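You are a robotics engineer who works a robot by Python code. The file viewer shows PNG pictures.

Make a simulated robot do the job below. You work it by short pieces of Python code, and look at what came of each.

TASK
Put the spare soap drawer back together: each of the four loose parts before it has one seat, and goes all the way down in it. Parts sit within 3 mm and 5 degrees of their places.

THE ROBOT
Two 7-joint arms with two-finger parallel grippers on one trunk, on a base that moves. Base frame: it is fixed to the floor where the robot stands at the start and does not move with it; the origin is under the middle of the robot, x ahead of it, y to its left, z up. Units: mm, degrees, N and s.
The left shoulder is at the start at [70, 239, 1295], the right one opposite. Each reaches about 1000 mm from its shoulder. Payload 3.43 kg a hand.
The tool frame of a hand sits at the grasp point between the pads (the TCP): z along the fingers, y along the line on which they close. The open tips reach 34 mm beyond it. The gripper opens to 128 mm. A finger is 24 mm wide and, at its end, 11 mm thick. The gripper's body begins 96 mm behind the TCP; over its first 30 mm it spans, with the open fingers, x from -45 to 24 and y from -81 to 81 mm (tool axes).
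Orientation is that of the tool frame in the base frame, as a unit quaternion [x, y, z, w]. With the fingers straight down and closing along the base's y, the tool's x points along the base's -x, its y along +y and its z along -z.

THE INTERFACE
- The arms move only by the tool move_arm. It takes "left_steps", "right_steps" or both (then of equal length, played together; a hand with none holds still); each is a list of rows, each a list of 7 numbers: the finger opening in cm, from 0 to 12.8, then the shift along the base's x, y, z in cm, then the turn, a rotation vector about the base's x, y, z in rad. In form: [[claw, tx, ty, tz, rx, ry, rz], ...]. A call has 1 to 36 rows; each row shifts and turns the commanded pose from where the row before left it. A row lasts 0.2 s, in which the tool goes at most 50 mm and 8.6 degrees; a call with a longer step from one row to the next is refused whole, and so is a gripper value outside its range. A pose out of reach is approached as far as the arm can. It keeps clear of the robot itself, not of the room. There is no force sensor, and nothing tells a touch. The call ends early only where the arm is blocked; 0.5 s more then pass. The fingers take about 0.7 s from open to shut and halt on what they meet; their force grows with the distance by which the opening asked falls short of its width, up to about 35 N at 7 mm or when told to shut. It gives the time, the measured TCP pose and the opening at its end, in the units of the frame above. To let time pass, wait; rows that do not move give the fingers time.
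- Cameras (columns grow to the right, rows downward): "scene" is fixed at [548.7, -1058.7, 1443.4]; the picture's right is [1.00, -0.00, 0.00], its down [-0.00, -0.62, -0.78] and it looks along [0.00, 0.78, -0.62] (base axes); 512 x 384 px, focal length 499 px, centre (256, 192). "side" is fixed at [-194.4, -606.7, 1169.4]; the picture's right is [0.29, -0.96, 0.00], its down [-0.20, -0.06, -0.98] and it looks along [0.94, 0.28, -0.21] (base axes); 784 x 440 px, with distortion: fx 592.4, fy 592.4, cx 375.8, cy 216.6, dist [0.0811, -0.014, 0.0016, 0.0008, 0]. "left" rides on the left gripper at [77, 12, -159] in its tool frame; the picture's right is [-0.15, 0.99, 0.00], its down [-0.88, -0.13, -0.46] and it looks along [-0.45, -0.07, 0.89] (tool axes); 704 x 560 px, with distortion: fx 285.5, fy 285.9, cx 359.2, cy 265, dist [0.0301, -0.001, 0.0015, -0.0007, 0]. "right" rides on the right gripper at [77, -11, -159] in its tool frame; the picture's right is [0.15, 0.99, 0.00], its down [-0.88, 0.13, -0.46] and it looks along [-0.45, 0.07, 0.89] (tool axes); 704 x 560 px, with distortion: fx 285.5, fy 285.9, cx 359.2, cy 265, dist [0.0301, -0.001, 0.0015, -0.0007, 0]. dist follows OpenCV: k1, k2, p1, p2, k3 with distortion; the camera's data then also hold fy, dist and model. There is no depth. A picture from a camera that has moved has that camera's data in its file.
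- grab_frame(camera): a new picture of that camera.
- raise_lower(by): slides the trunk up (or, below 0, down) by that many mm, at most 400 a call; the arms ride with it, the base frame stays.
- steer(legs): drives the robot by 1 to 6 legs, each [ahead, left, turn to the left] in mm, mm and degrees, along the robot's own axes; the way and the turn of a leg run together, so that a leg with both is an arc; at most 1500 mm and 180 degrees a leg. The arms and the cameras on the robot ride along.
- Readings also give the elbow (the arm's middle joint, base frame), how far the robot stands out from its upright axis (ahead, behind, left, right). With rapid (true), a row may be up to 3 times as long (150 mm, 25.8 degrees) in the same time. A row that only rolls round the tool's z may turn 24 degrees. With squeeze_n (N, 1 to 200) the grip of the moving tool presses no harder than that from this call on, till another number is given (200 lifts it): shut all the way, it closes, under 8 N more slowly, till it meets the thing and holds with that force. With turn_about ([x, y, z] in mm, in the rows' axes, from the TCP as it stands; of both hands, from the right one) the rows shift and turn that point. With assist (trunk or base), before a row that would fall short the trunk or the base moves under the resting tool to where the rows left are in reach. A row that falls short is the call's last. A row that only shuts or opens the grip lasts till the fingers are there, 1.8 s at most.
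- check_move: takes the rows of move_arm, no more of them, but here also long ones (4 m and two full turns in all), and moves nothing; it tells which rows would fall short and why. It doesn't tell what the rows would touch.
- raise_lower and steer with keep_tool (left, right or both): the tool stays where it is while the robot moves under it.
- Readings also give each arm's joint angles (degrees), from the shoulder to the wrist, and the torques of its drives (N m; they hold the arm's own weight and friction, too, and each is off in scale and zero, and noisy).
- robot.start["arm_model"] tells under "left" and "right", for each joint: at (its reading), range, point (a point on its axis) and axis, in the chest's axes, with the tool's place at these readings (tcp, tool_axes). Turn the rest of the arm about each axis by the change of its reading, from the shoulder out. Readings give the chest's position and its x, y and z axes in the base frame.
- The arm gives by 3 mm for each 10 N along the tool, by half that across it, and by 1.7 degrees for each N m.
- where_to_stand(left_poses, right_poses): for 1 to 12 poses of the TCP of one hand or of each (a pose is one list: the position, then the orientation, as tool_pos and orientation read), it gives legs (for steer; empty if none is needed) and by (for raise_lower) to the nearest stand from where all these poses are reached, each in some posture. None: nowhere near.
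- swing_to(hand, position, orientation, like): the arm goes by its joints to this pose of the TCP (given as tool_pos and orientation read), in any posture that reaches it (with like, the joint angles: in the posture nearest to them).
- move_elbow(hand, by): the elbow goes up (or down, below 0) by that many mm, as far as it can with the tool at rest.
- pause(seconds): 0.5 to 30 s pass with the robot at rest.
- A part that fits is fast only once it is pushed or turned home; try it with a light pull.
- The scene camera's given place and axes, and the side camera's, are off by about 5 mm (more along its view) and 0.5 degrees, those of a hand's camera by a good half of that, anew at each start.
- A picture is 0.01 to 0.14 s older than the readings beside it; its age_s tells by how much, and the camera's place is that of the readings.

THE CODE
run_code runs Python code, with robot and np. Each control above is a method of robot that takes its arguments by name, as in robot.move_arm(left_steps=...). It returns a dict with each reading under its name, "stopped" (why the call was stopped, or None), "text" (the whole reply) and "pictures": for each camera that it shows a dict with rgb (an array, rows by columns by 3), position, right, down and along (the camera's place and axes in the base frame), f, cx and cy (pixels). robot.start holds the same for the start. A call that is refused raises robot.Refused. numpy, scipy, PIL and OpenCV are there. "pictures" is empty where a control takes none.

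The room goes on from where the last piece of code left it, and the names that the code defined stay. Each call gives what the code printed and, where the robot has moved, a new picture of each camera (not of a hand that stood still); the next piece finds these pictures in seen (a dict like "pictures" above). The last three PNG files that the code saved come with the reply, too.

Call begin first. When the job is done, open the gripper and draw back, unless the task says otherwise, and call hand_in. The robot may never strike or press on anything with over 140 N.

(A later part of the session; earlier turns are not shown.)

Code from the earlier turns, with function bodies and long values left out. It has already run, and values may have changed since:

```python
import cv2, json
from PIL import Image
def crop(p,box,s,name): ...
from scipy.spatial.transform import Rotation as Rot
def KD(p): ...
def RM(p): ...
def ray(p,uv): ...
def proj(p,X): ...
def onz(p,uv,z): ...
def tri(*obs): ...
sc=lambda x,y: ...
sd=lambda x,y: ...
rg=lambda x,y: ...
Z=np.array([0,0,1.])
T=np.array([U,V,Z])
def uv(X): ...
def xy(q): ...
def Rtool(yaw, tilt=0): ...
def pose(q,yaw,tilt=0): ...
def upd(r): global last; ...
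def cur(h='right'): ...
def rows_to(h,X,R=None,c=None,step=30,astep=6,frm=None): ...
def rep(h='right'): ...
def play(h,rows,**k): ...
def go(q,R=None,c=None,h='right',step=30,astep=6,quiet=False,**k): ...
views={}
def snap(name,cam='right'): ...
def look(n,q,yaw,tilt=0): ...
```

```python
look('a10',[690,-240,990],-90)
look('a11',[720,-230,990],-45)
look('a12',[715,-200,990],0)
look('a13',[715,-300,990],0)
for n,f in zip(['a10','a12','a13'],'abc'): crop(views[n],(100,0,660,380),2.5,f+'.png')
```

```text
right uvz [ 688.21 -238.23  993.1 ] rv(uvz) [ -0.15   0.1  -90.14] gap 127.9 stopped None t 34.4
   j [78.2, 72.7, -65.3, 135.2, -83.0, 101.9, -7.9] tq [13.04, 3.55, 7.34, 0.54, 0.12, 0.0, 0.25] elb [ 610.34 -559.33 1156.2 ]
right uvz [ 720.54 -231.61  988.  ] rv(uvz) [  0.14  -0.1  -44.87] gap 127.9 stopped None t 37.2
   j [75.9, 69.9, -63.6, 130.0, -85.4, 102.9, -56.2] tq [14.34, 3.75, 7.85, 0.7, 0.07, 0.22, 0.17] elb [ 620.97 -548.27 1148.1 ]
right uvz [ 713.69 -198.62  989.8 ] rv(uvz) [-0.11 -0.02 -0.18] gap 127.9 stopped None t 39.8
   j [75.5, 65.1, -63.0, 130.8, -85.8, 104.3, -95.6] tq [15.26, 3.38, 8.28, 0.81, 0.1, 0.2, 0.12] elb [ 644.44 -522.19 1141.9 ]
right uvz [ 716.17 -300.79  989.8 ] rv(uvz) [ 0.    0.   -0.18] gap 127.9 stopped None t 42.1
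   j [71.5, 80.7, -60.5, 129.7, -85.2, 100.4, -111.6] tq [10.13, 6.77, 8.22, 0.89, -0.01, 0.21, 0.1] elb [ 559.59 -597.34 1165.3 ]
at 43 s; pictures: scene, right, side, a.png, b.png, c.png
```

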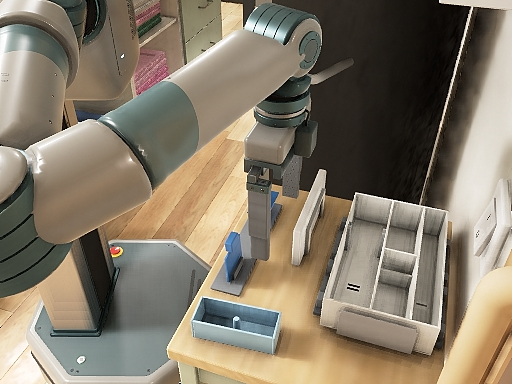

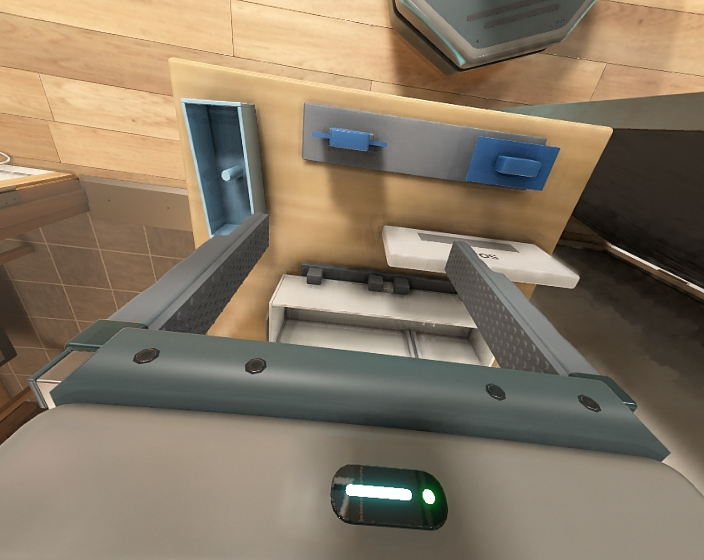

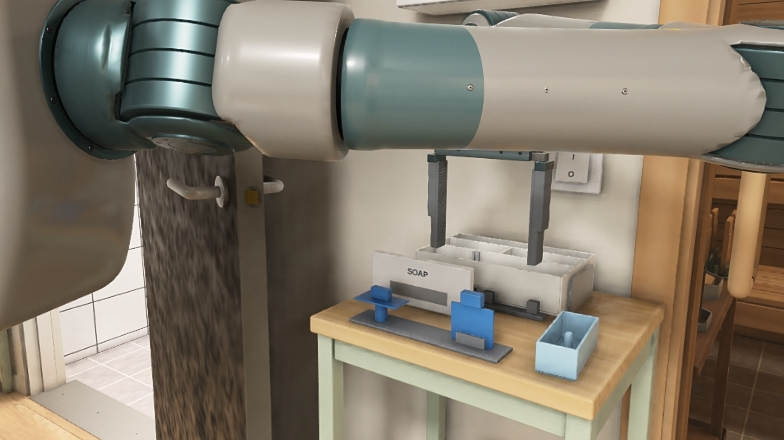

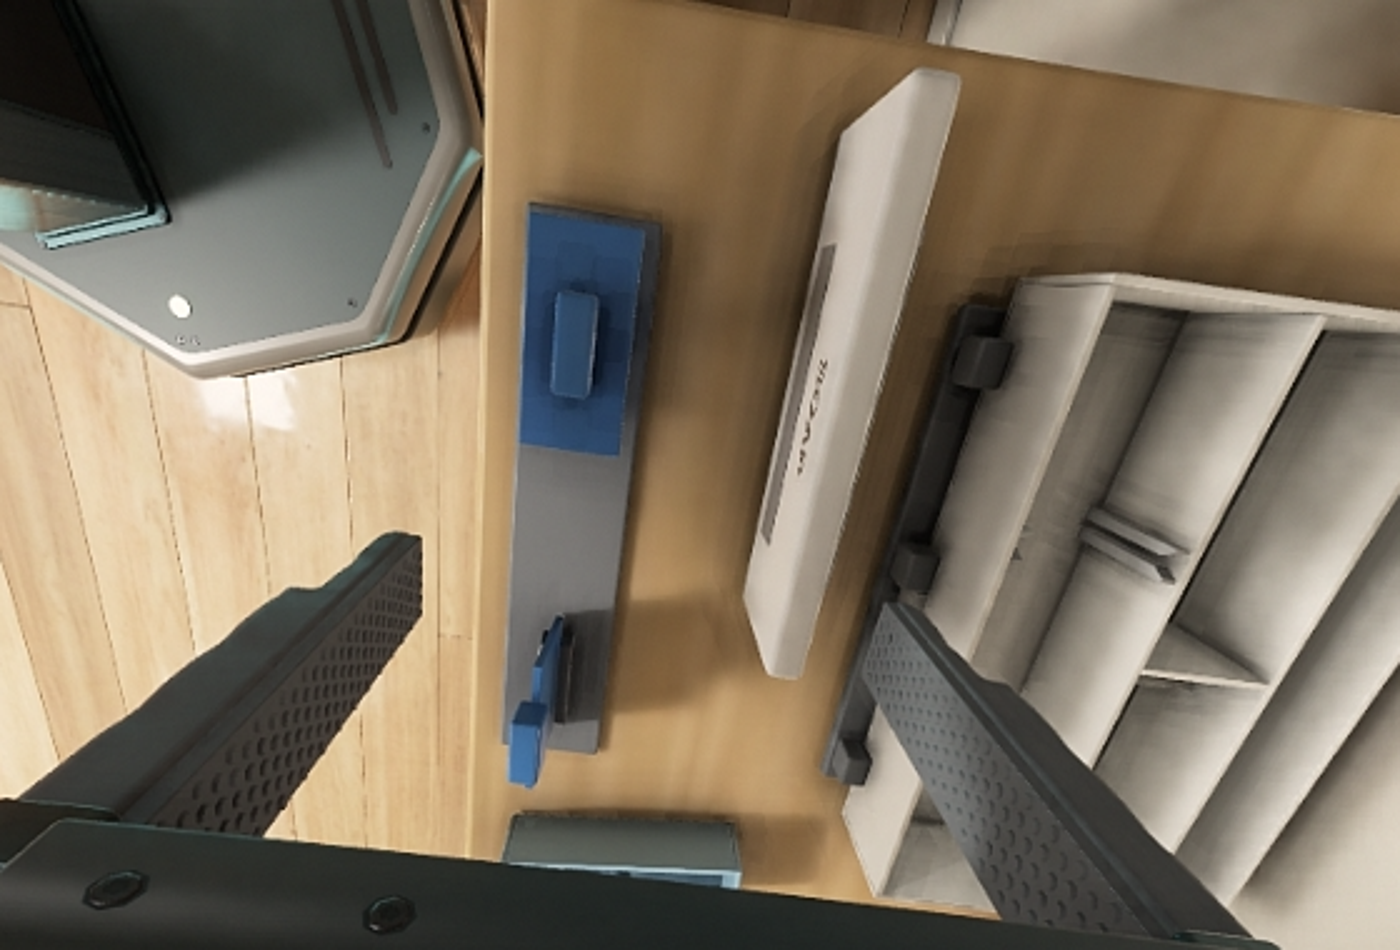

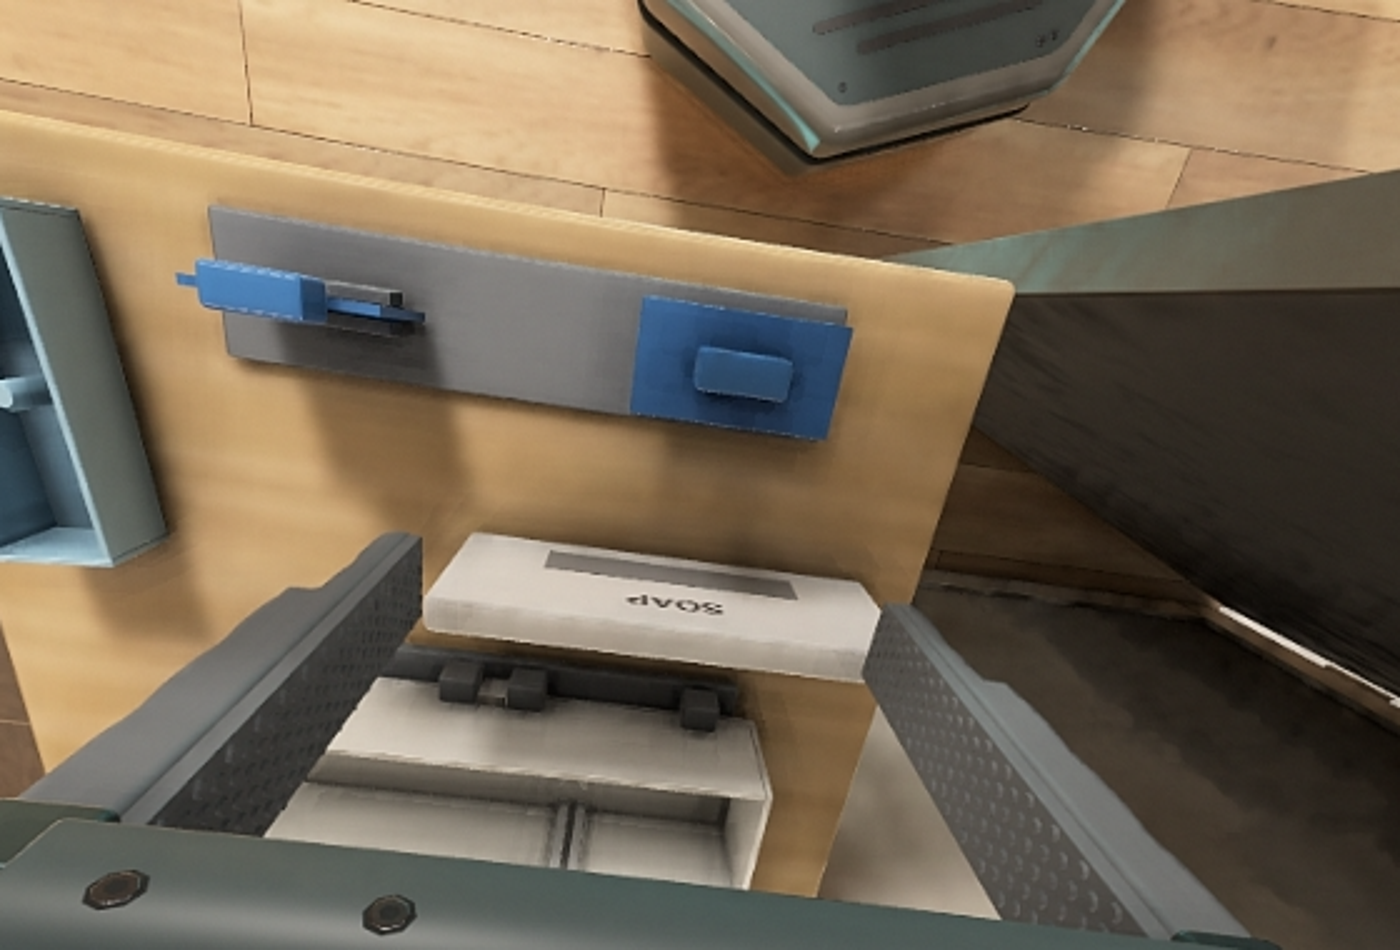

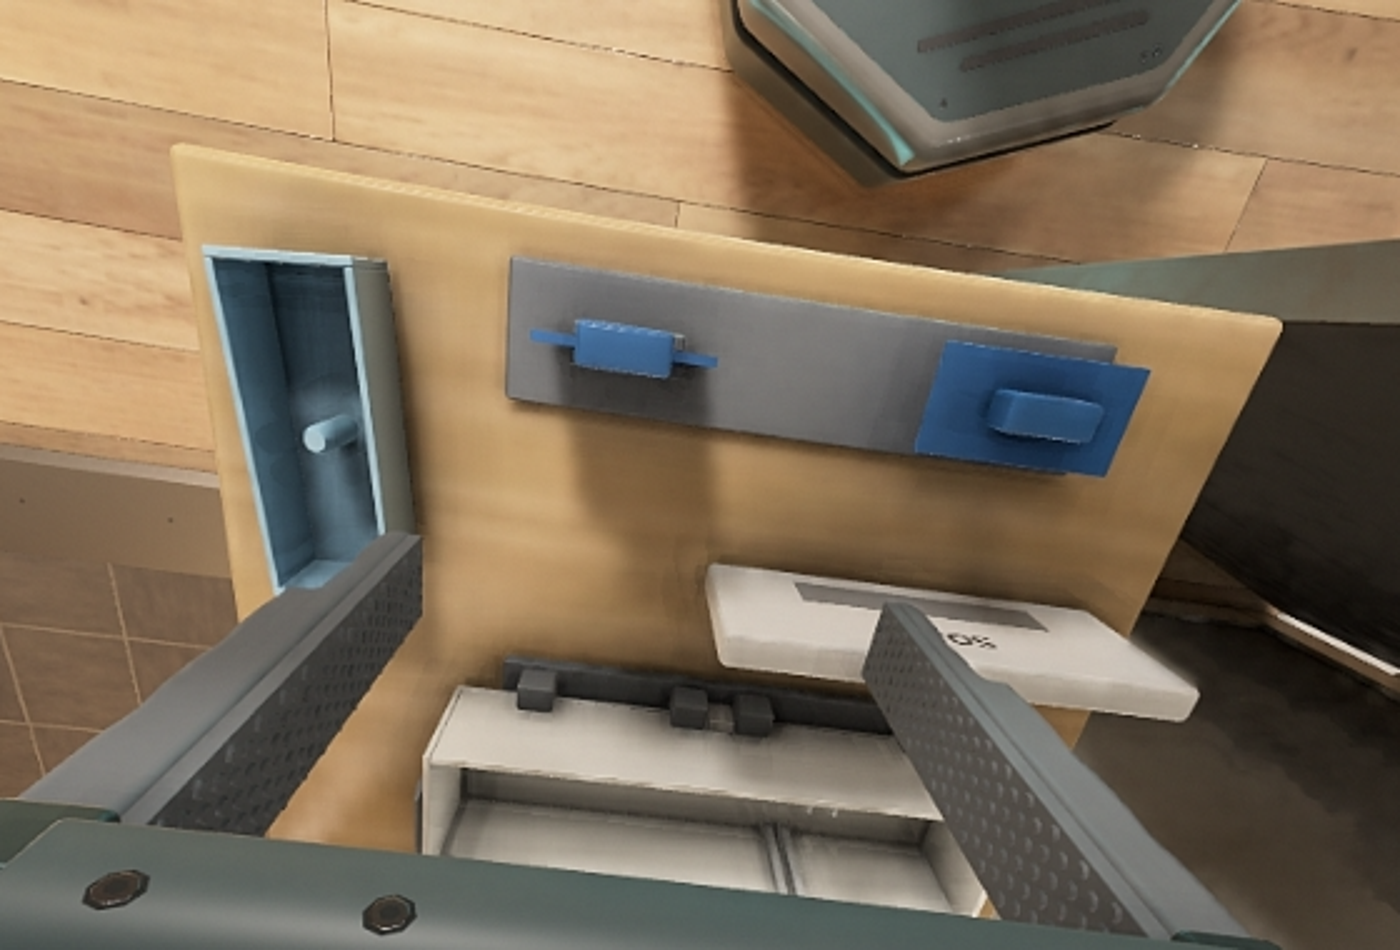

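```python
from scipy.optimize import least_squares
def cp(o,s): return lambda x,y:(o[0]+x/s-.5,o[1]+y/s-.5)
f25=cp((100,0),2.5)
raw={
'a2':(cp((250,80),4),dict(D1=(630,182),D4=(500,880),M1=(886,372),M2=(918,376))),
'a3':(cp((180,80),4),dict(D1=(335,76),D4=(342,824),M1=(742,307),M2=(775,311))),
'a4':(f25,dict(D1=(79,214),D2=(958,358),D3=(826,779),M1=(435,373),M2=(456,376))),
'a5':(f25,dict(D2=(946,179),D3=(1144,609),M1=(562,561),M2=(577,554),TP=(35,475),TD=(143,630),G4=(147,307))),
'a6':(f25,dict(D1=(519,744),D4=(909,790),M1=(633,517),M2=(635,499),G4=(248,599),C4=(109,161),TD=(414,816))),
'a7':(f25,dict(D1=(547,341),D4=(1055,414),M1=(692,67),M2=(697,35),TB=(26,346),TA=(75,489),TD=(411,508),TP=(238,429),G4=(196,218),G1=(43,192))),
'a8':(f25,dict(TB=(446,314),TA=(456,461),TC=(808,336),TD=(788,477),TP=(625,397),G1=(449,160),G4=(591,183),M1=(1157,14))),
'a9':(f25,dict(TB=(511,643),TA=(514,735),TC=(786,657),TD=(772,747),TP=(646,691),G1=(514,517),G4=(623,530),C1=(543,50),C4=(665,68),D4=(1329,711))),
'a10':(f25,dict(C1=(520,445),C4=(619,455),C2=(529,213),C3=(645,227),D2=(1113,273),G4=(597,752))),
'a12':(f25,dict(C1=(643,296),C2=(852,327),C3=(826,440),C4=(630,413),G1=(209,206),G4=(229,354),TC=(110,566))),
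'a13':(f25,dict(C1=(946,341),C2=(1149,368),C3=(1105,476),C4=(914,451),G1=(512,256),G4=(507,398),TA=(203,245),TB=(353,256),TP=(315,440))),
}
obs=[(v,n,f(*xy_)) for v,(f,d) in raw.items() for n,xy_ in d.items()]
names=sorted({n for _,n,_ in obs})
def corr(p,c,e=None):
    R=RM(p); q=dict(p)
    pos=np.array(p['position'])+R.T@c[:3]
    R2=Rot.from_rotvec(np.radians(c[3:6])).as_matrix()@R
    if e is not None:
        pos=pos+e[:3]; R2=R2@Rot.from_rotvec(np.radians(e[3:6])).as_matrix()
    q.update(position=pos,right=R2[0],down=R2[1],along=R2[2]); return q
X0=np.array([tri(*[(views[v],px) for v,m,px in obs if m==n])[0] for n in names])
vn=list(raw)
def res(x,se=(.3,.05)):
    c=x[:6];X=x[6:6+3*len(names)].reshape(-1,3);E=x[6+3*len(names):].reshape(-1,6)
    cams={v:corr(views[v],c,E[i]) for i,v in enumerate(vn)}
    r=[(proj(cams[v],X[names.index(n)])[0]-px)/0.5 for v,n,px in obs]
    return np.concatenate(r+[c[:3]/3,c[3:]/.4,(E[:,:3]/se[0]).ravel(),(E[:,3:]/se[1]).ravel()])
x0=np.concatenate([np.zeros(6),X0.ravel(),np.zeros(6*len(vn))])
print('rms0',np.sqrt(np.mean(res(x0)[:2*len(obs)]**2))*.5)
so=least_squares(res,x0,loss='soft_l1',x_scale='jac')
print('rms',np.sqrt(np.mean(res(so.x)[:2*len(obs)]**2))*.5,'c',so.x[:6])
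cov=np.linalg.inv(so.jac.T@so.jac);print('sd',np.sqrt(np.diag(cov))[:9])
CAL=so.x[:6]
for n,X,X_ in zip(names,so.x[6:6+3*len(names)].reshape(-1,3),X0): print(n,uv(X),uv(X_))
print(so.x[6+3*len(names):].reshape(-1,6))
```

```text
rms0 1.0424864500601319
rms 0.39715035162755313 c [-0.43 -0.85 -0.87  0.06 -0.02  0.09]
sd [0.62 1.6  2.85 0.16 0.12 0.1  0.39 0.44 3.43]
C1 [ 637.67 -213.32  886.85] [ 638.57 -213.3   886.94]
C2 [ 636.68 -143.36  886.27] [ 637.86 -143.49  887.49]
C3 [ 672.77 -141.79  885.71] [ 673.72 -142.13  887.02]
C4 [ 673.4  -212.23  887.62] [ 674.05 -212.65  888.58]
D1 [ 806.53 -375.75  919.55] [ 806.99 -375.55  919.7 ]
D2 [ 804.27 -136.97  919.56] [ 804.93 -136.71  920.68]
D3 [ 955.28 -134.74  917.22] [ 963.14 -130.02  907.29]
D4 [ 955.05 -373.88  920.39] [ 954.34 -374.12  921.07]
G1 [ 633.39 -362.2   857.79] [ 634.06 -362.49  856.76]
G4 [ 679.84 -361.44  856.88] [ 680.39 -361.36  856.58]
M1 [ 837.36 -299.4   866.13] [ 838.05 -299.35  865.62]
M2 [ 837.29 -292.05  865.95] [ 837.79 -291.82  864.94]
TA [ 645.15 -450.43  890.35] [ 645.72 -450.92  889.9 ]
TB [ 641.06 -405.33  891.  ] [ 641.64 -405.78  890.43]
TC [ 754.8  -394.51  892.91] [ 756.14 -395.6   890.98]
TD [ 759.4  -438.86  891.57] [ 759.48 -439.38  891.05]
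TP [ 700.03 -422.17  886.29] [ 700.35 -422.56  884.98]
[[ 0.14  0.19  0.12 -0.03  0.03  0.  ]
 [ 0.15  0.02  0.07 -0.    0.02 -0.02]
 [-0.55 -0.15  0.05  0.02 -0.05  0.02]
 [ 0.21 -1.62  0.03  0.08  0.03 -0.05]
 [ 1.18  0.19 -0.16 -0.03  0.06 -0.  ]
 [-0.1  -0.16  0.01  0.03 -0.02 -0.  ]
 [-0.26  0.18 -0.13 -0.02 -0.06 -0.  ]
 [ 0.19  0.21 -0.09 -0.04  0.05  0.02]
 [-0.22 -0.18  0.11  0.03 -0.03  0.  ]
 [-0.41  0.12 -0.   -0.02 -0.05 -0.01]
 [ 0.1  -0.05 -0.    0.01  0.01  0.03]]
at 43 s; pictures: none, as the robot has not moved
```

```python
def tool2w(p,X):
    t,R=p['tool']; return np.atleast_2d(X)@R.T+t
def zoom(p,box,s,name=None,polys=(),pts=(),grid=0,gamma=1):
    x0,y0,x1,y1=[int(b) for b in box]
    im=Image.fromarray(p['rgb']).crop((x0,y0,x1,y1)); im=np.array(im.resize((int(im.width*s),int(im.height*s)),Image.BICUBIC))
    if gamma!=1: im=(255*(im/255.)**gamma).astype(np.uint8)
    im=np.ascontiguousarray(im)
    f=lambda a:(np.array(a)+.5-[x0,y0])*s
    for P in polys:
        col=(255,0,0)
        if isinstance(P,tuple): P,col=P
        P=np.array(P,float); Q=np.concatenate([np.linspace(P[i],P[i+1],8) for i in range(len(P)-1)])
        cv2.polylines(im,[np.round((f(proj(p,Q))-.5)*16).astype(np.int32)],False,col,1,cv2.LINE_AA,4)
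    for X in pts:
        a=f(proj(p,X)[0]); cv2.drawMarker(im,(int(a[0]),int(a[1])),(0,255,0),cv2.MARKER_CROSS,12,1)
    if name: Image.fromarray(im).save(name)
    return im
p=corr(views['a8'],CAL)
pol=[]
for sg in(-1,1):
    pol.append(tool2w(p,[[12,sg*64,-40],[12,sg*64,34],[-12,sg*64,34],[-12,sg*64,-40]]))
    pol.append(tool2w(p,[[12,sg*64,34],[12,sg*75,34],[12,sg*75,0]]))
a=zoom(p,(220,195,290,275),10,polys=pol,gamma=.7);b=zoom(p,(430,225,500,305),10,polys=pol,gamma=.7)
Image.fromarray(np.hstack([a,b])).save('a.png')
R=RM(views['a8']);t,Rt=views['a8']['tool'];print(Rt.T@(np.array(views['a8']['position'])-t),Rt.T@(p['position']-t))
```

```text
[  79.48  -10.73 -158.8 ] [  80.55  -11.32 -159.18]
at 43 s; pictures: a.png
```

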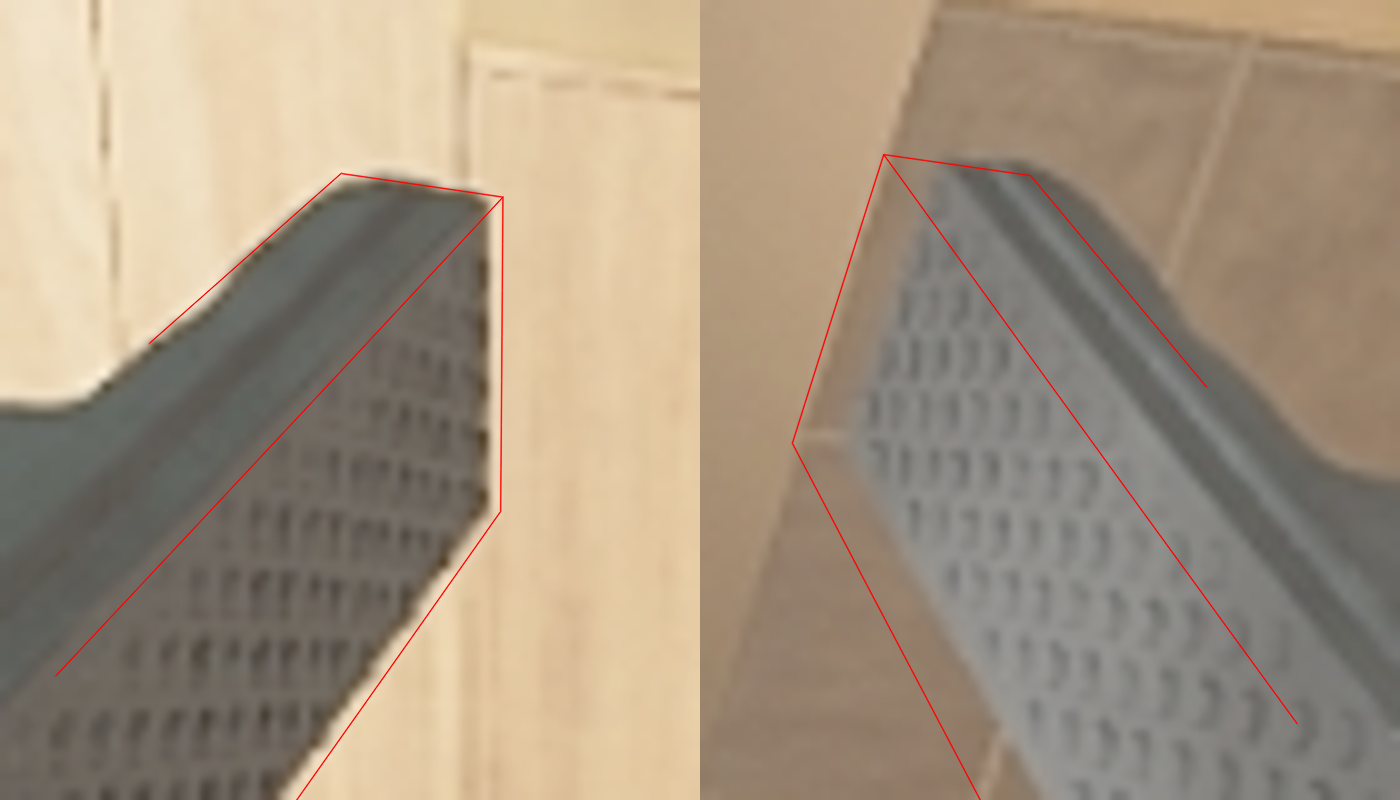

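```python
for v in vn:
    p=views[v];t,Rt=p['tool'];Rc=RM(p)@Rt
    print(v,Rt.T@(np.array(p['position'])-t),np.degrees(Rot.from_matrix(Rc).as_rotvec()),p['age_s'])
for i in range(3):
    r=robot.pause(seconds=0.5); g=robot.grab_frame(camera='right'); print(r['right_tool_pos'],r['right_orientation'],r['right_joint angles'],g['pictures']['right']['position'],g['pictures']['right']['along'])
print(r['text']); print(g['text'])
```

```text
a2 [  76.34   -9.99 -158.81] [ 22.26  19.19 -79.83] 0.033
a3 [  77.94  -11.86 -158.08] [ 22.42  19.11 -79.98] 0.029
a4 [  76.71  -10.72 -158.44] [ 22.4   19.31 -79.88] 0.026
a5 [  78.95  -10.5  -158.33] [ 22.27  19.27 -79.99] 0.038
a6 [  77.53  -11.9  -156.66] [ 22.4   19.46 -80.03] 0.051
a7 [  77.8   -11.71 -157.23] [ 22.22  19.21 -79.88] 0.047
a8 [  79.48  -10.73 -158.8 ] [ 22.4   19.34 -79.82] 0.042
a9 [  77.53  -12.2  -159.18] [ 22.31  19.3  -79.9 ] 0.021
a10 [  77.54  -10.15 -156.31] [ 22.25  19.3  -80.06] 0.035
a12 [  75.33  -12.17 -157.5 ] [ 22.41  19.22 -80.01] 0.026
a13 [  77.28  -10.68 -158.41] [ 22.36  19.32 -79.92] 0.022
[575.3, -521.9, 989.8] [0.171, 0.985, -0.001, 0.0] [71.5, 80.7, -60.5, 129.7, -85.2, 100.4, -111.6] [ 499.  -505.6 1148.1] [ 0.45 -0.09 -0.89]
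[575.3, -521.8, 989.8] [0.171, 0.985, -0.001, 0.0] [71.5, 80.7, -60.5, 129.7, -85.2, 100.4, -111.6] [ 499.  -505.6 1148.2] [ 0.45 -0.09 -0.89]
[575.3, -521.8, 989.8] [0.171, 0.985, -0.001, 0.0] [71.5, 80.7, -60.5, 129.7, -85.2, 100.4, -111.6] [ 499.  -505.5 1148.1] [ 0.45 -0.09 -0.89]
clock: 44.1
left_tool_pos: [526.7, 108.8, 1030.8]
left_orientation: [-0.001, 1.0, 0.001, -0.001]
left_finger_gap: 128.0
left_joint angles: [101.6, 48.3, -84.0, 144.4, -73.6, 92.2, -83.1]
left_joint torques: [14.71, -1.73, 6.54, -0.87, -0.66, -0.91, 0.19]
left_elbow: [532.3, 448.7, 1246.0]
right_tool_pos: [575.3, -521.8, 989.8]
right_orientation: [0.171, 0.985, -0.001, 0.0]
right_finger_gap: 127.9
right_joint angles: [71.5, 80.7, -60.5, 129.7, -85.2, 100.4, -111.6]
right_joint torques: [10.11, 6.08, 8.3, 0.79, 0.0, 0.11, 0.2]
right_elbow: [329.1, -747.4, 1163.7]
trunk travel left (down, up): [-656.0, 284.0]
robot x, y, heading: [161.2, -87.1, -0.1]
stands out: [468.0, 299.0, 609.0, 736.0]
chest position: [164.3, -91.5, 1179.3]
chest axes: [[1.0, 0.001, -0.0029], [-0.001, 1.0, 0.0008], [0.0029, -0.0008, 1.0]]
taken
at 44 s; pictures: scene, side
```

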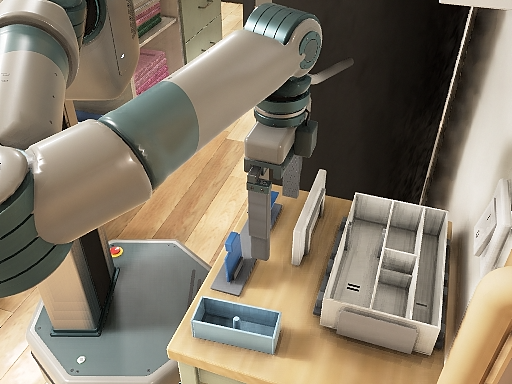

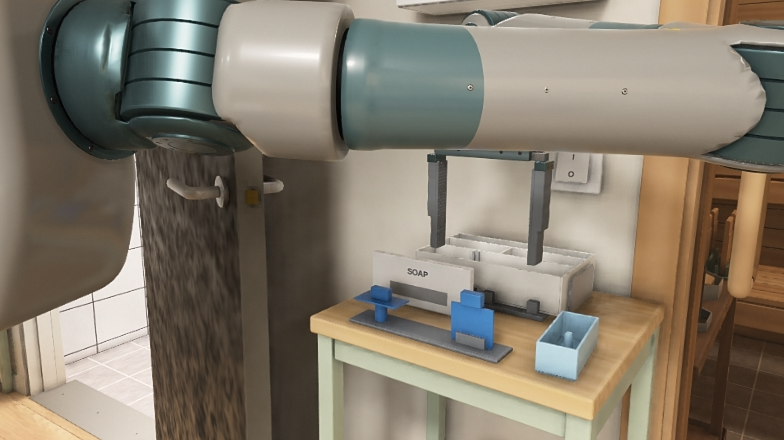

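```python
cpos=np.mean([views[v]['tool'][1].T@(np.array(views[v]['position'])-views[v]['tool'][0]) for v in vn],0)
crot=Rot.from_matrix([RM(views[v])@views[v]['tool'][1] for v in vn]).mean().as_matrix()
print(cpos)
def fuse(p):
    t,Rt=p['tool']; R=Rot.from_matrix([RM(p),crot@Rt.T]).mean(weights=[2,1]).as_matrix()
    q=dict(p); pos=(np.array(p['position'])+t+Rt@cpos)/2
    Rt2=R.T@crot
    q.update(position=pos,right=R[0],down=R[1],along=R[2],tool=(pos-Rt2@cpos,Rt2)); return q
FV={v:fuse(views[v]) for v in views}
def res(x,se=(.5,.07)):
    c=x[:6];X=x[6:6+3*len(names)].reshape(-1,3);E=x[6+3*len(names):].reshape(-1,6)
    cams={v:corr(FV[v],c,E[i]) for i,v in enumerate(vn)}
    r=[(proj(cams[v],X[names.index(n)])[0]-px)/0.4 for v,n,px in obs]
    return np.concatenate(r+[c[:3]/2,c[3:]/.3,(E[:,:3]/se[0]).ravel(),(E[:,3:]/se[1]).ravel()])
so=least_squares(res,x0,loss='soft_l1',x_scale='jac')
print('rms',np.sqrt(np.mean(res(so.x)[:2*len(obs)]**2))*.4,'c',so.x[:6])
CAL=so.x[:6];E0=so.x[6+3*len(names):].reshape(-1,6)
PT={n:X for n,X in zip(names,so.x[6:6+3*len(names)].reshape(-1,3))}
for n in names: print(n,uv(PT[n]))
print(E0)
CV={v:corr(FV[v],CAL,E0[vn.index(v)] if v in vn else None) for v in FV}
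def ortho(p,o,a,b,ar,br,s,name=None,grid=10,gamma=1):
    # plane o + i*a + j*b (uvz coords); picture: a to the right, b upward
    A=np.arange(ar[0],ar[1],1/s)+.5/s;B=np.arange(br[1],br[0],-1/s)-.5/s
    AA,BB=np.meshgrid(A,B); Q=np.array(o,float)+AA[...,None]*np.array(a,float)+BB[...,None]*np.array(b,float)
    c=(Q@T-np.array(p['position']))@RM(p).T; K,D=KD(p)
    x=c[...,0]/c[...,2];y=c[...,1]/c[...,2];r2=x*x+y*y;k=1+D[0]*r2+D[1]*r2*r2
    mx=K[0,0]*(x*k+2*D[2]*x*y+D[3]*(r2+2*x*x))+K[0,2];my=K[1,1]*(y*k+D[2]*(r2+2*y*y)+2*D[3]*x*y)+K[1,2]
    im=cv2.remap(p['rgb'],mx.astype(np.float32),my.astype(np.float32),cv2.INTER_CUBIC)
    if gamma!=1: im=(255*(im/255.)**gamma).astype(np.uint8)
    if grid:
        for g in np.arange(np.ceil(ar[0]/grid)*grid,ar[1],grid):
            X=int((g-ar[0])*s); im[:8,X]=(255,0,0); cv2.putText(im,str(int(g)),(X-14,20),0,.38,(255,0,0),1)
            for h in np.arange(np.ceil(br[0]/grid)*grid,br[1],grid):
                Y=int((br[1]-h)*s); im[max(Y-1,0):Y+1,max(X-1,0):X+1]=(255,0,0)
        for h in np.arange(np.ceil(br[0]/grid)*grid,br[1],grid):
            Y=int((br[1]-h)*s); cv2.putText(im,str(int(h)),(2,Y+4),0,.38,(255,0,0),1)
    if name: Image.fromarray(im).save(name)
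    return im
def top(p,z,ur,vr,s,name=None,**k): return ortho(p,[0,0,z],[1,0,0],[0,1,0],ur,vr,s,name,**k)
Image.fromarray(np.hstack([top(CV[v],919.3,(790,970),(-395,-125),4) for v in('a3','a6')])).save('a.png')
Image.fromarray(np.hstack([top(CV[v],919.3,(790,970),(-395,-125),4) for v in('a4','a7')])).save('b.png')
```

```text
[  77.49  -11.15 -157.98]
rms 0.37025993436809057 c [-1.12 -0.83 -0.46  0.03 -0.09  0.06]
C1 [ 637.23 -213.6   886.35]
C2 [ 636.13 -143.49  885.76]
C3 [ 672.27 -141.9   885.1 ]
C4 [ 672.99 -212.34  886.61]
D1 [ 806.62 -376.29  918.59]
D2 [ 804.42 -137.03  918.68]
D3 [ 956.42 -134.53  915.47]
D4 [ 955.85 -374.54  919.04]
G1 [ 632.93 -362.69  856.26]
G4 [ 679.58 -361.95  855.52]
M1 [ 837.56 -299.72  864.81]
M2 [ 837.47 -292.34  864.85]
TA [ 644.74 -451.1   889.02]
TB [ 640.63 -405.92  889.66]
TC [ 754.62 -395.12  891.61]
TD [ 759.28 -439.67  890.03]
TP [ 699.79 -422.86  884.82]
[[ 0.41  0.28  0.47 -0.04  0.07  0.02]
 [-0.07  0.    0.3   0.01 -0.   -0.03]
 [-0.19 -0.14  0.2   0.02 -0.02  0.03]
 [ 0.3  -0.9   0.12  0.07  0.02 -0.05]
 [ 1.24  0.18 -0.52 -0.03  0.04  0.  ]
 [-0.07 -0.25 -0.22  0.04 -0.01 -0.  ]
 [-0.09  0.44 -0.32 -0.04 -0.04 -0.02]
 [-0.25  0.38  0.11 -0.04  0.02  0.03]
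 [-0.12 -0.3  -0.1   0.02 -0.01  0.01]
 [-0.21 -0.1  -0.19 -0.01 -0.02 -0.03]
 [-0.1   0.1   0.09 -0.02 -0.01  0.03]]
at 44 s; pictures: a.png, b.png
```

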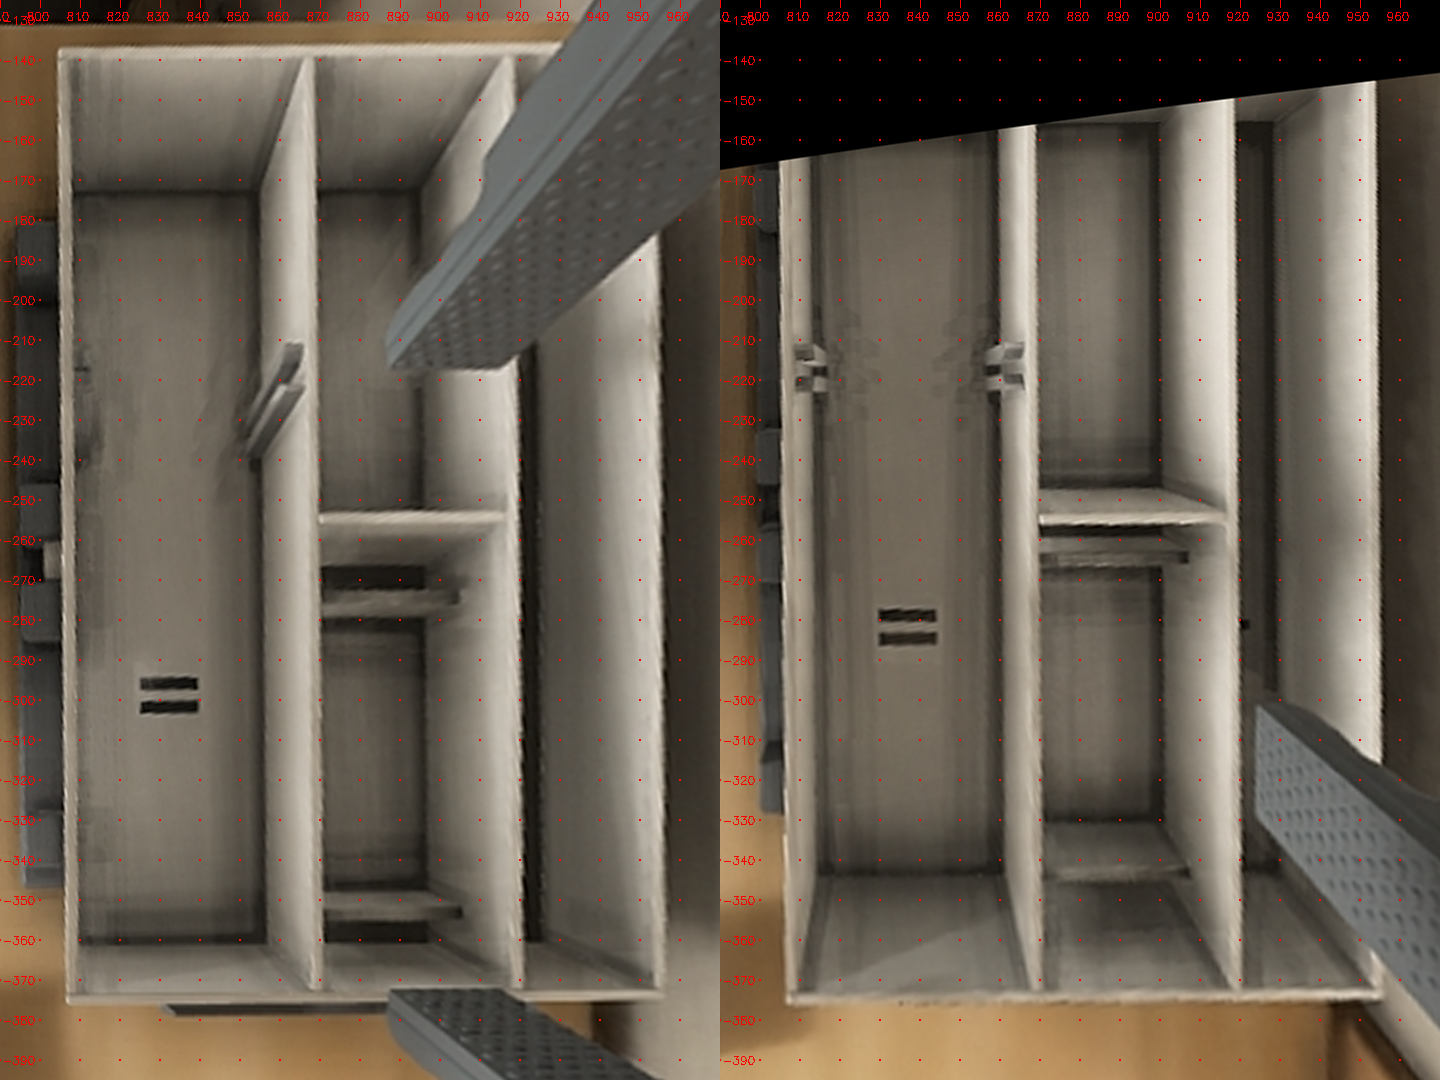

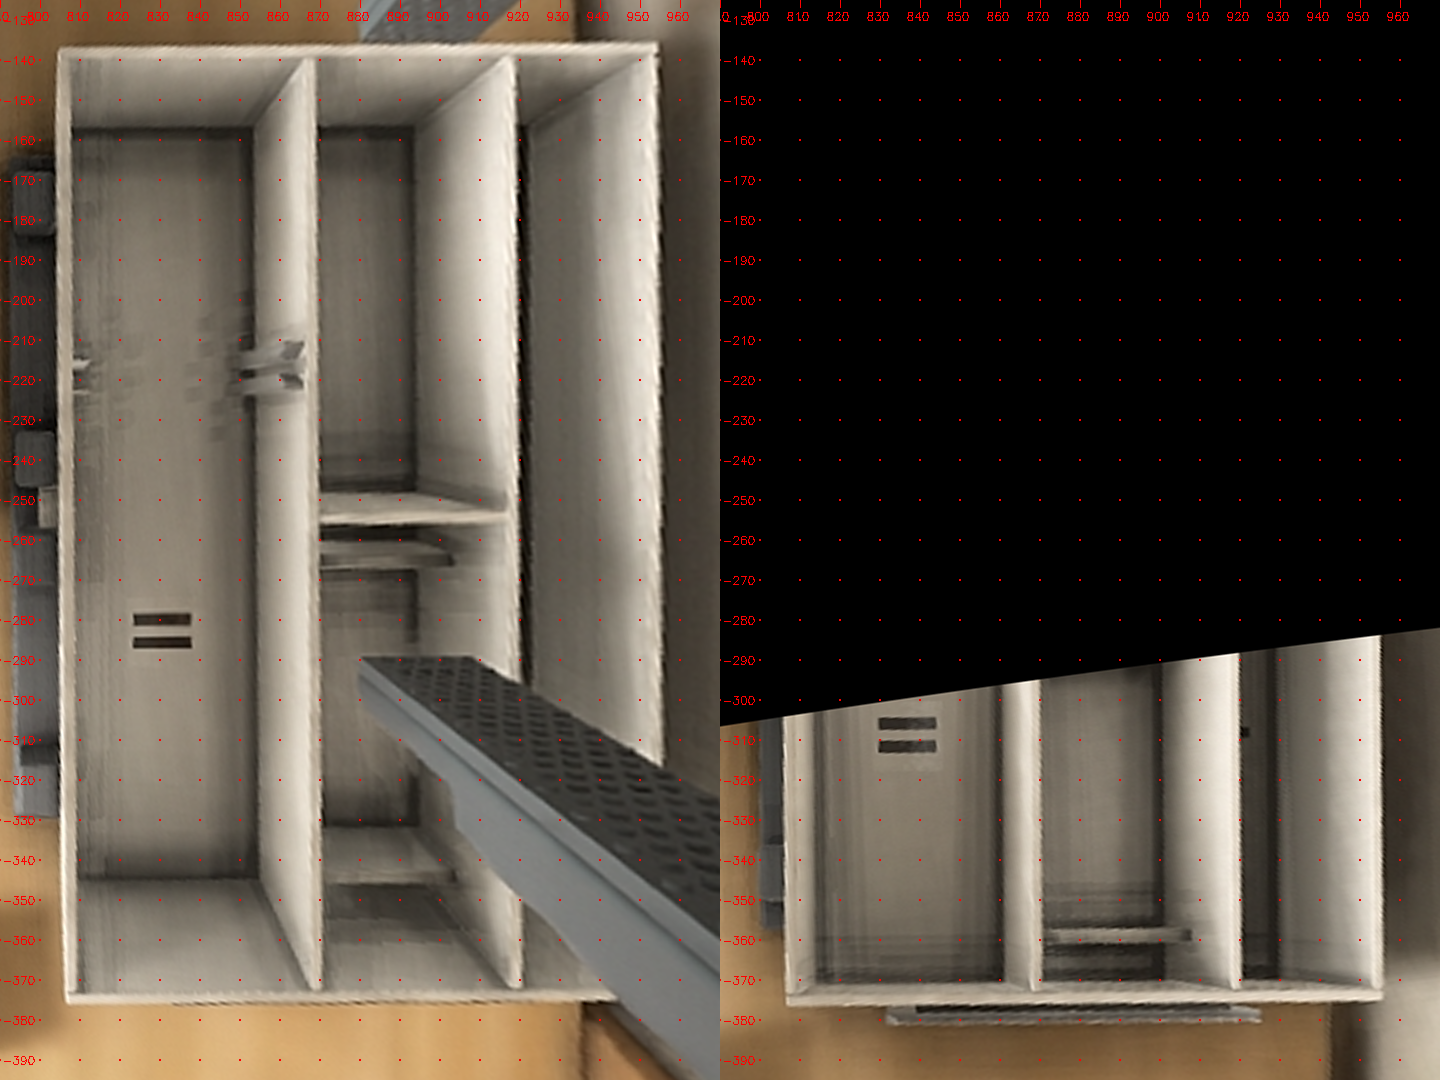

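```python
from scipy.ndimage import map_coordinates, gaussian_filter
th=np.radians(-18.9); U=np.array([np.cos(th),np.sin(th),0]);V=np.array([-np.sin(th),np.cos(th),0]);T=np.array([U,V,Z])
for n in names: print(n,uv(PT[n]))
def frame(u,v,z,yaw,rx=0,ry=0):
    return xy([u,v,z]),T.T@Rot.from_euler('z',yaw,degrees=True).as_matrix()@Rot.from_rotvec(np.radians([rx,ry,0])).as_matrix()
def box(F,x,y,z,use='all'):
    lo=np.array([x[0],y[0],z[0]],float);hi=np.array([x[1],y[1],z[1]],float)
    return dict(c=F[0]+F[1]@((lo+hi)/2),h=np.abs(hi-lo)/2,R=F[1],use=use)
EDG=[(a,s1,s2) for a in range(3) for s1 in(-1,1) for s2 in(-1,1)]
def epts(b,e,t):
    a,s1,s2=e; i,j=[k for k in range(3) if k!=a]
    L=np.zeros((len(t),3));L[:,a]=t*b['h'][a];L[:,i]=s1*b['h'][i];L[:,j]=s2*b['h'][j]
    return L@b['R'].T+b['c']
def hit(o,P,b,g,tmax=1.):
    ol=(o-b['c'])@b['R'];d=(P-o)@b['R'];h=np.maximum(b['h']+g,.01)
    d=np.where(np.abs(d)<1e-9,1e-9,d)
    t1=(-h-ol)/d;t2=(h-ol)/d
    tn=np.minimum(t1,t2).max(1);tf=np.maximum(t1,t2).min(1)
    return (tn<tf)&(tn<tmax)&(tf>0)
def gripboxes(p,gap):
    F=p['tool'];g=gap/2
    B=[box(F,(-50,30),(-95,95),(-130,-93),None)]
    for s in(-1,1):
        B+=[box(F,(-15,15),(s*(g-1.5),s*(g+16)),(-100,37),None),box(F,(-16,16),(s*(g-1.5),s*(g+24)),(-100,3),None)]
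    return B
def fproj(p,X):
    c=(X-np.array(p['position']))@np.array([p['right'],p['down'],p['along']]).T;K,D=KD(p)
    x=c[:,0]/c[:,2];y=c[:,1]/c[:,2];r2=x*x+y*y;k=1+D[0]*r2+D[1]*r2*r2
    return np.stack([K[0,0]*(x*k+2*D[2]*x*y+D[3]*(r2+2*x*x))+K[0,2],K[1,1]*(y*k+D[2]*(r2+2*y*y)+2*D[3]*x*y)+K[1,2]],1)
def visible(p,boxes,occ=(),ds=3,sil=True):
    o=np.array(p['position']);out=[];H,W=p['rgb'].shape[:2]
    for bi,b in enumerate(boxes):
        if b['use'] is None: continue
        ol=(o-b['c'])@b['R']
        for e in EDG:
            a,s1,s2=e;i,j=[k for k in range(3) if k!=a]
            if b['use']=='top' and not(a!=2 and s2==1): continue
            if b['use']=='nobot' and (a!=2 and s2==-1): continue
            f1=s1*ol[i]>b['h'][i];f2=s2*ol[j]>b['h'][j]
            if not(f1 or f2) or (sil and f1 and f2): continue
            if sil and b['h'][a]<2.5: continue
            n=max(2,int(2*b['h'][a]/ds)); m=max(.2,1-1.5/b['h'][a]) if sil else 1;t=np.linspace(-m,m,n)
            P=epts(b,e,t);ok=np.ones(n,bool)
            for bj,c in enumerate(boxes):
                if bj!=bi: ok&=~hit(o,P,c,.6 if sil else -.1)
            for c in occ: ok&=~hit(o,P,c,0)
            ok&=((P-o)@np.array(p['along']))>30
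            q=fproj(p,P);ok&=(q[:,0]>4)&(q[:,0]<W-5)&(q[:,1]>4)&(q[:,1]<H-5)
            if ok.any(): out.append((bi,e,t[ok]))
    return out
def measure(p,boxes,occ=(),rng=2.,thr=8,ds=3):
    if 'fl' not in p: p['fl']=gaussian_filter(p['rgb'].astype(float),(.5,.5,0))
    out=[];s=np.arange(-rng-.5,rng+.51,.25)
    for bi,e,t in visible(p,boxes,occ,ds):
        b=boxes[bi];q=fproj(p,epts(b,e,t));d=fproj(p,epts(b,e,t+.01))-q
        ln=np.linalg.norm(d,axis=1,keepdims=True)
        if ln.mean()*200<5: continue
        d/=ln;n=np.stack([-d[:,1],d[:,0]],1)
        pr=0
        for w in(-1,0,1):
            Q=q[:,None]+n[:,None]*s[None,:,None]+d[:,None]*w
            pr=pr+np.stack([map_coordinates(p['fl'][...,c],[Q[...,1],Q[...,0]],order=1) for c in range(3)],-1)/3
        g=np.linalg.norm(pr[:,4:]-pr[:,:-4],axis=2)/1.7;ss=s[2:-2]
        k=(g*np.exp(-(ss/(1.5*rng))**2)).argmax(1);r=np.arange(len(k));ok=(k>0)&(k<len(ss)-1)&(g[r,k]>thr)
        wgt=np.clip(g-.7*g[r,k][:,None],0,None)*(np.abs(ss[None]-ss[k][:,None])<1.1);off=(wgt*ss).sum(1)/(wgt.sum(1)+1e-9)
        if ok.any(): out.append((bi,e,t[ok],(q+n*off[:,None])[ok],n[ok],np.minimum(g[r,k][ok]/25,1)))
    return out
def eres(p,boxes,M):
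    if not M: return np.zeros(0)
    P=np.concatenate([epts(boxes[m[0]],m[1],m[2]) for m in M]);q=fproj(p,P)
    return ((q-np.concatenate([m[3] for m in M]))*np.concatenate([m[4] for m in M])).sum(1)*np.concatenate([m[5] for m in M])
def overlay(p,boxes,bx,s,name=None,occ=(),gamma=1,col=(255,0,0)):
    im=zoom(p,bx,s,gamma=gamma)
    for bi,e,t in visible(p,boxes,occ,ds=1.5,sil=False):
        for a in (fproj(p,epts(boxes[bi],e,t))+.5-[int(bx[0]),int(bx[1])])*s-.5:
            cv2.circle(im,(int(a[0]*16),int(a[1]*16)),12,col,-1,cv2.LINE_AA,4)
    if name: Image.fromarray(im).save(name)
    return im
for v in('a7','a2'): pass
Image.fromarray(np.hstack([top(CV[v],890,(620,780),(-470,-370),4.5) for v in('a8','a1')])).save('a.png')
Image.fromarray(np.hstack([top(CV['a13'],928,(620,690),(-370,-280),6),top(CV['a9'],928,(620,690),(-370,-280),6),top(CV['a12'],904,(620,690),(-230,-140),6)])).save('b.png')
Image.fromarray(np.hstack([top(CV[v],929,(710,780),(-300,-90),4.5) for v in('a12','a10','a4','a5')])).save('c.png')
```

```text
C1 [ 635.35 -219.15  886.35]
C2 [ 634.85 -149.04  885.76]
C3 [ 671.   -147.76  885.1 ]
C4 [ 671.11 -218.2   886.61]
D1 [ 803.3  -383.32  918.59]
D2 [ 803.19 -144.04  918.68]
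D3 [ 955.21 -142.87  915.47]
D4 [ 952.55 -382.87  919.04]
G1 [ 629.74 -368.2   856.26]
G4 [ 676.39 -367.87  855.52]
M1 [ 834.91 -307.01  864.81]
M2 [ 834.89 -299.64  864.85]
TA [ 640.78 -456.71  889.02]
TB [ 637.06 -411.5   889.66]
TC [ 751.15 -401.69  891.61]
TD [ 755.42 -446.28  890.03]
TP [ 696.07 -428.95  884.82]
at 44 s; pictures: a.png, b.png, c.png
```

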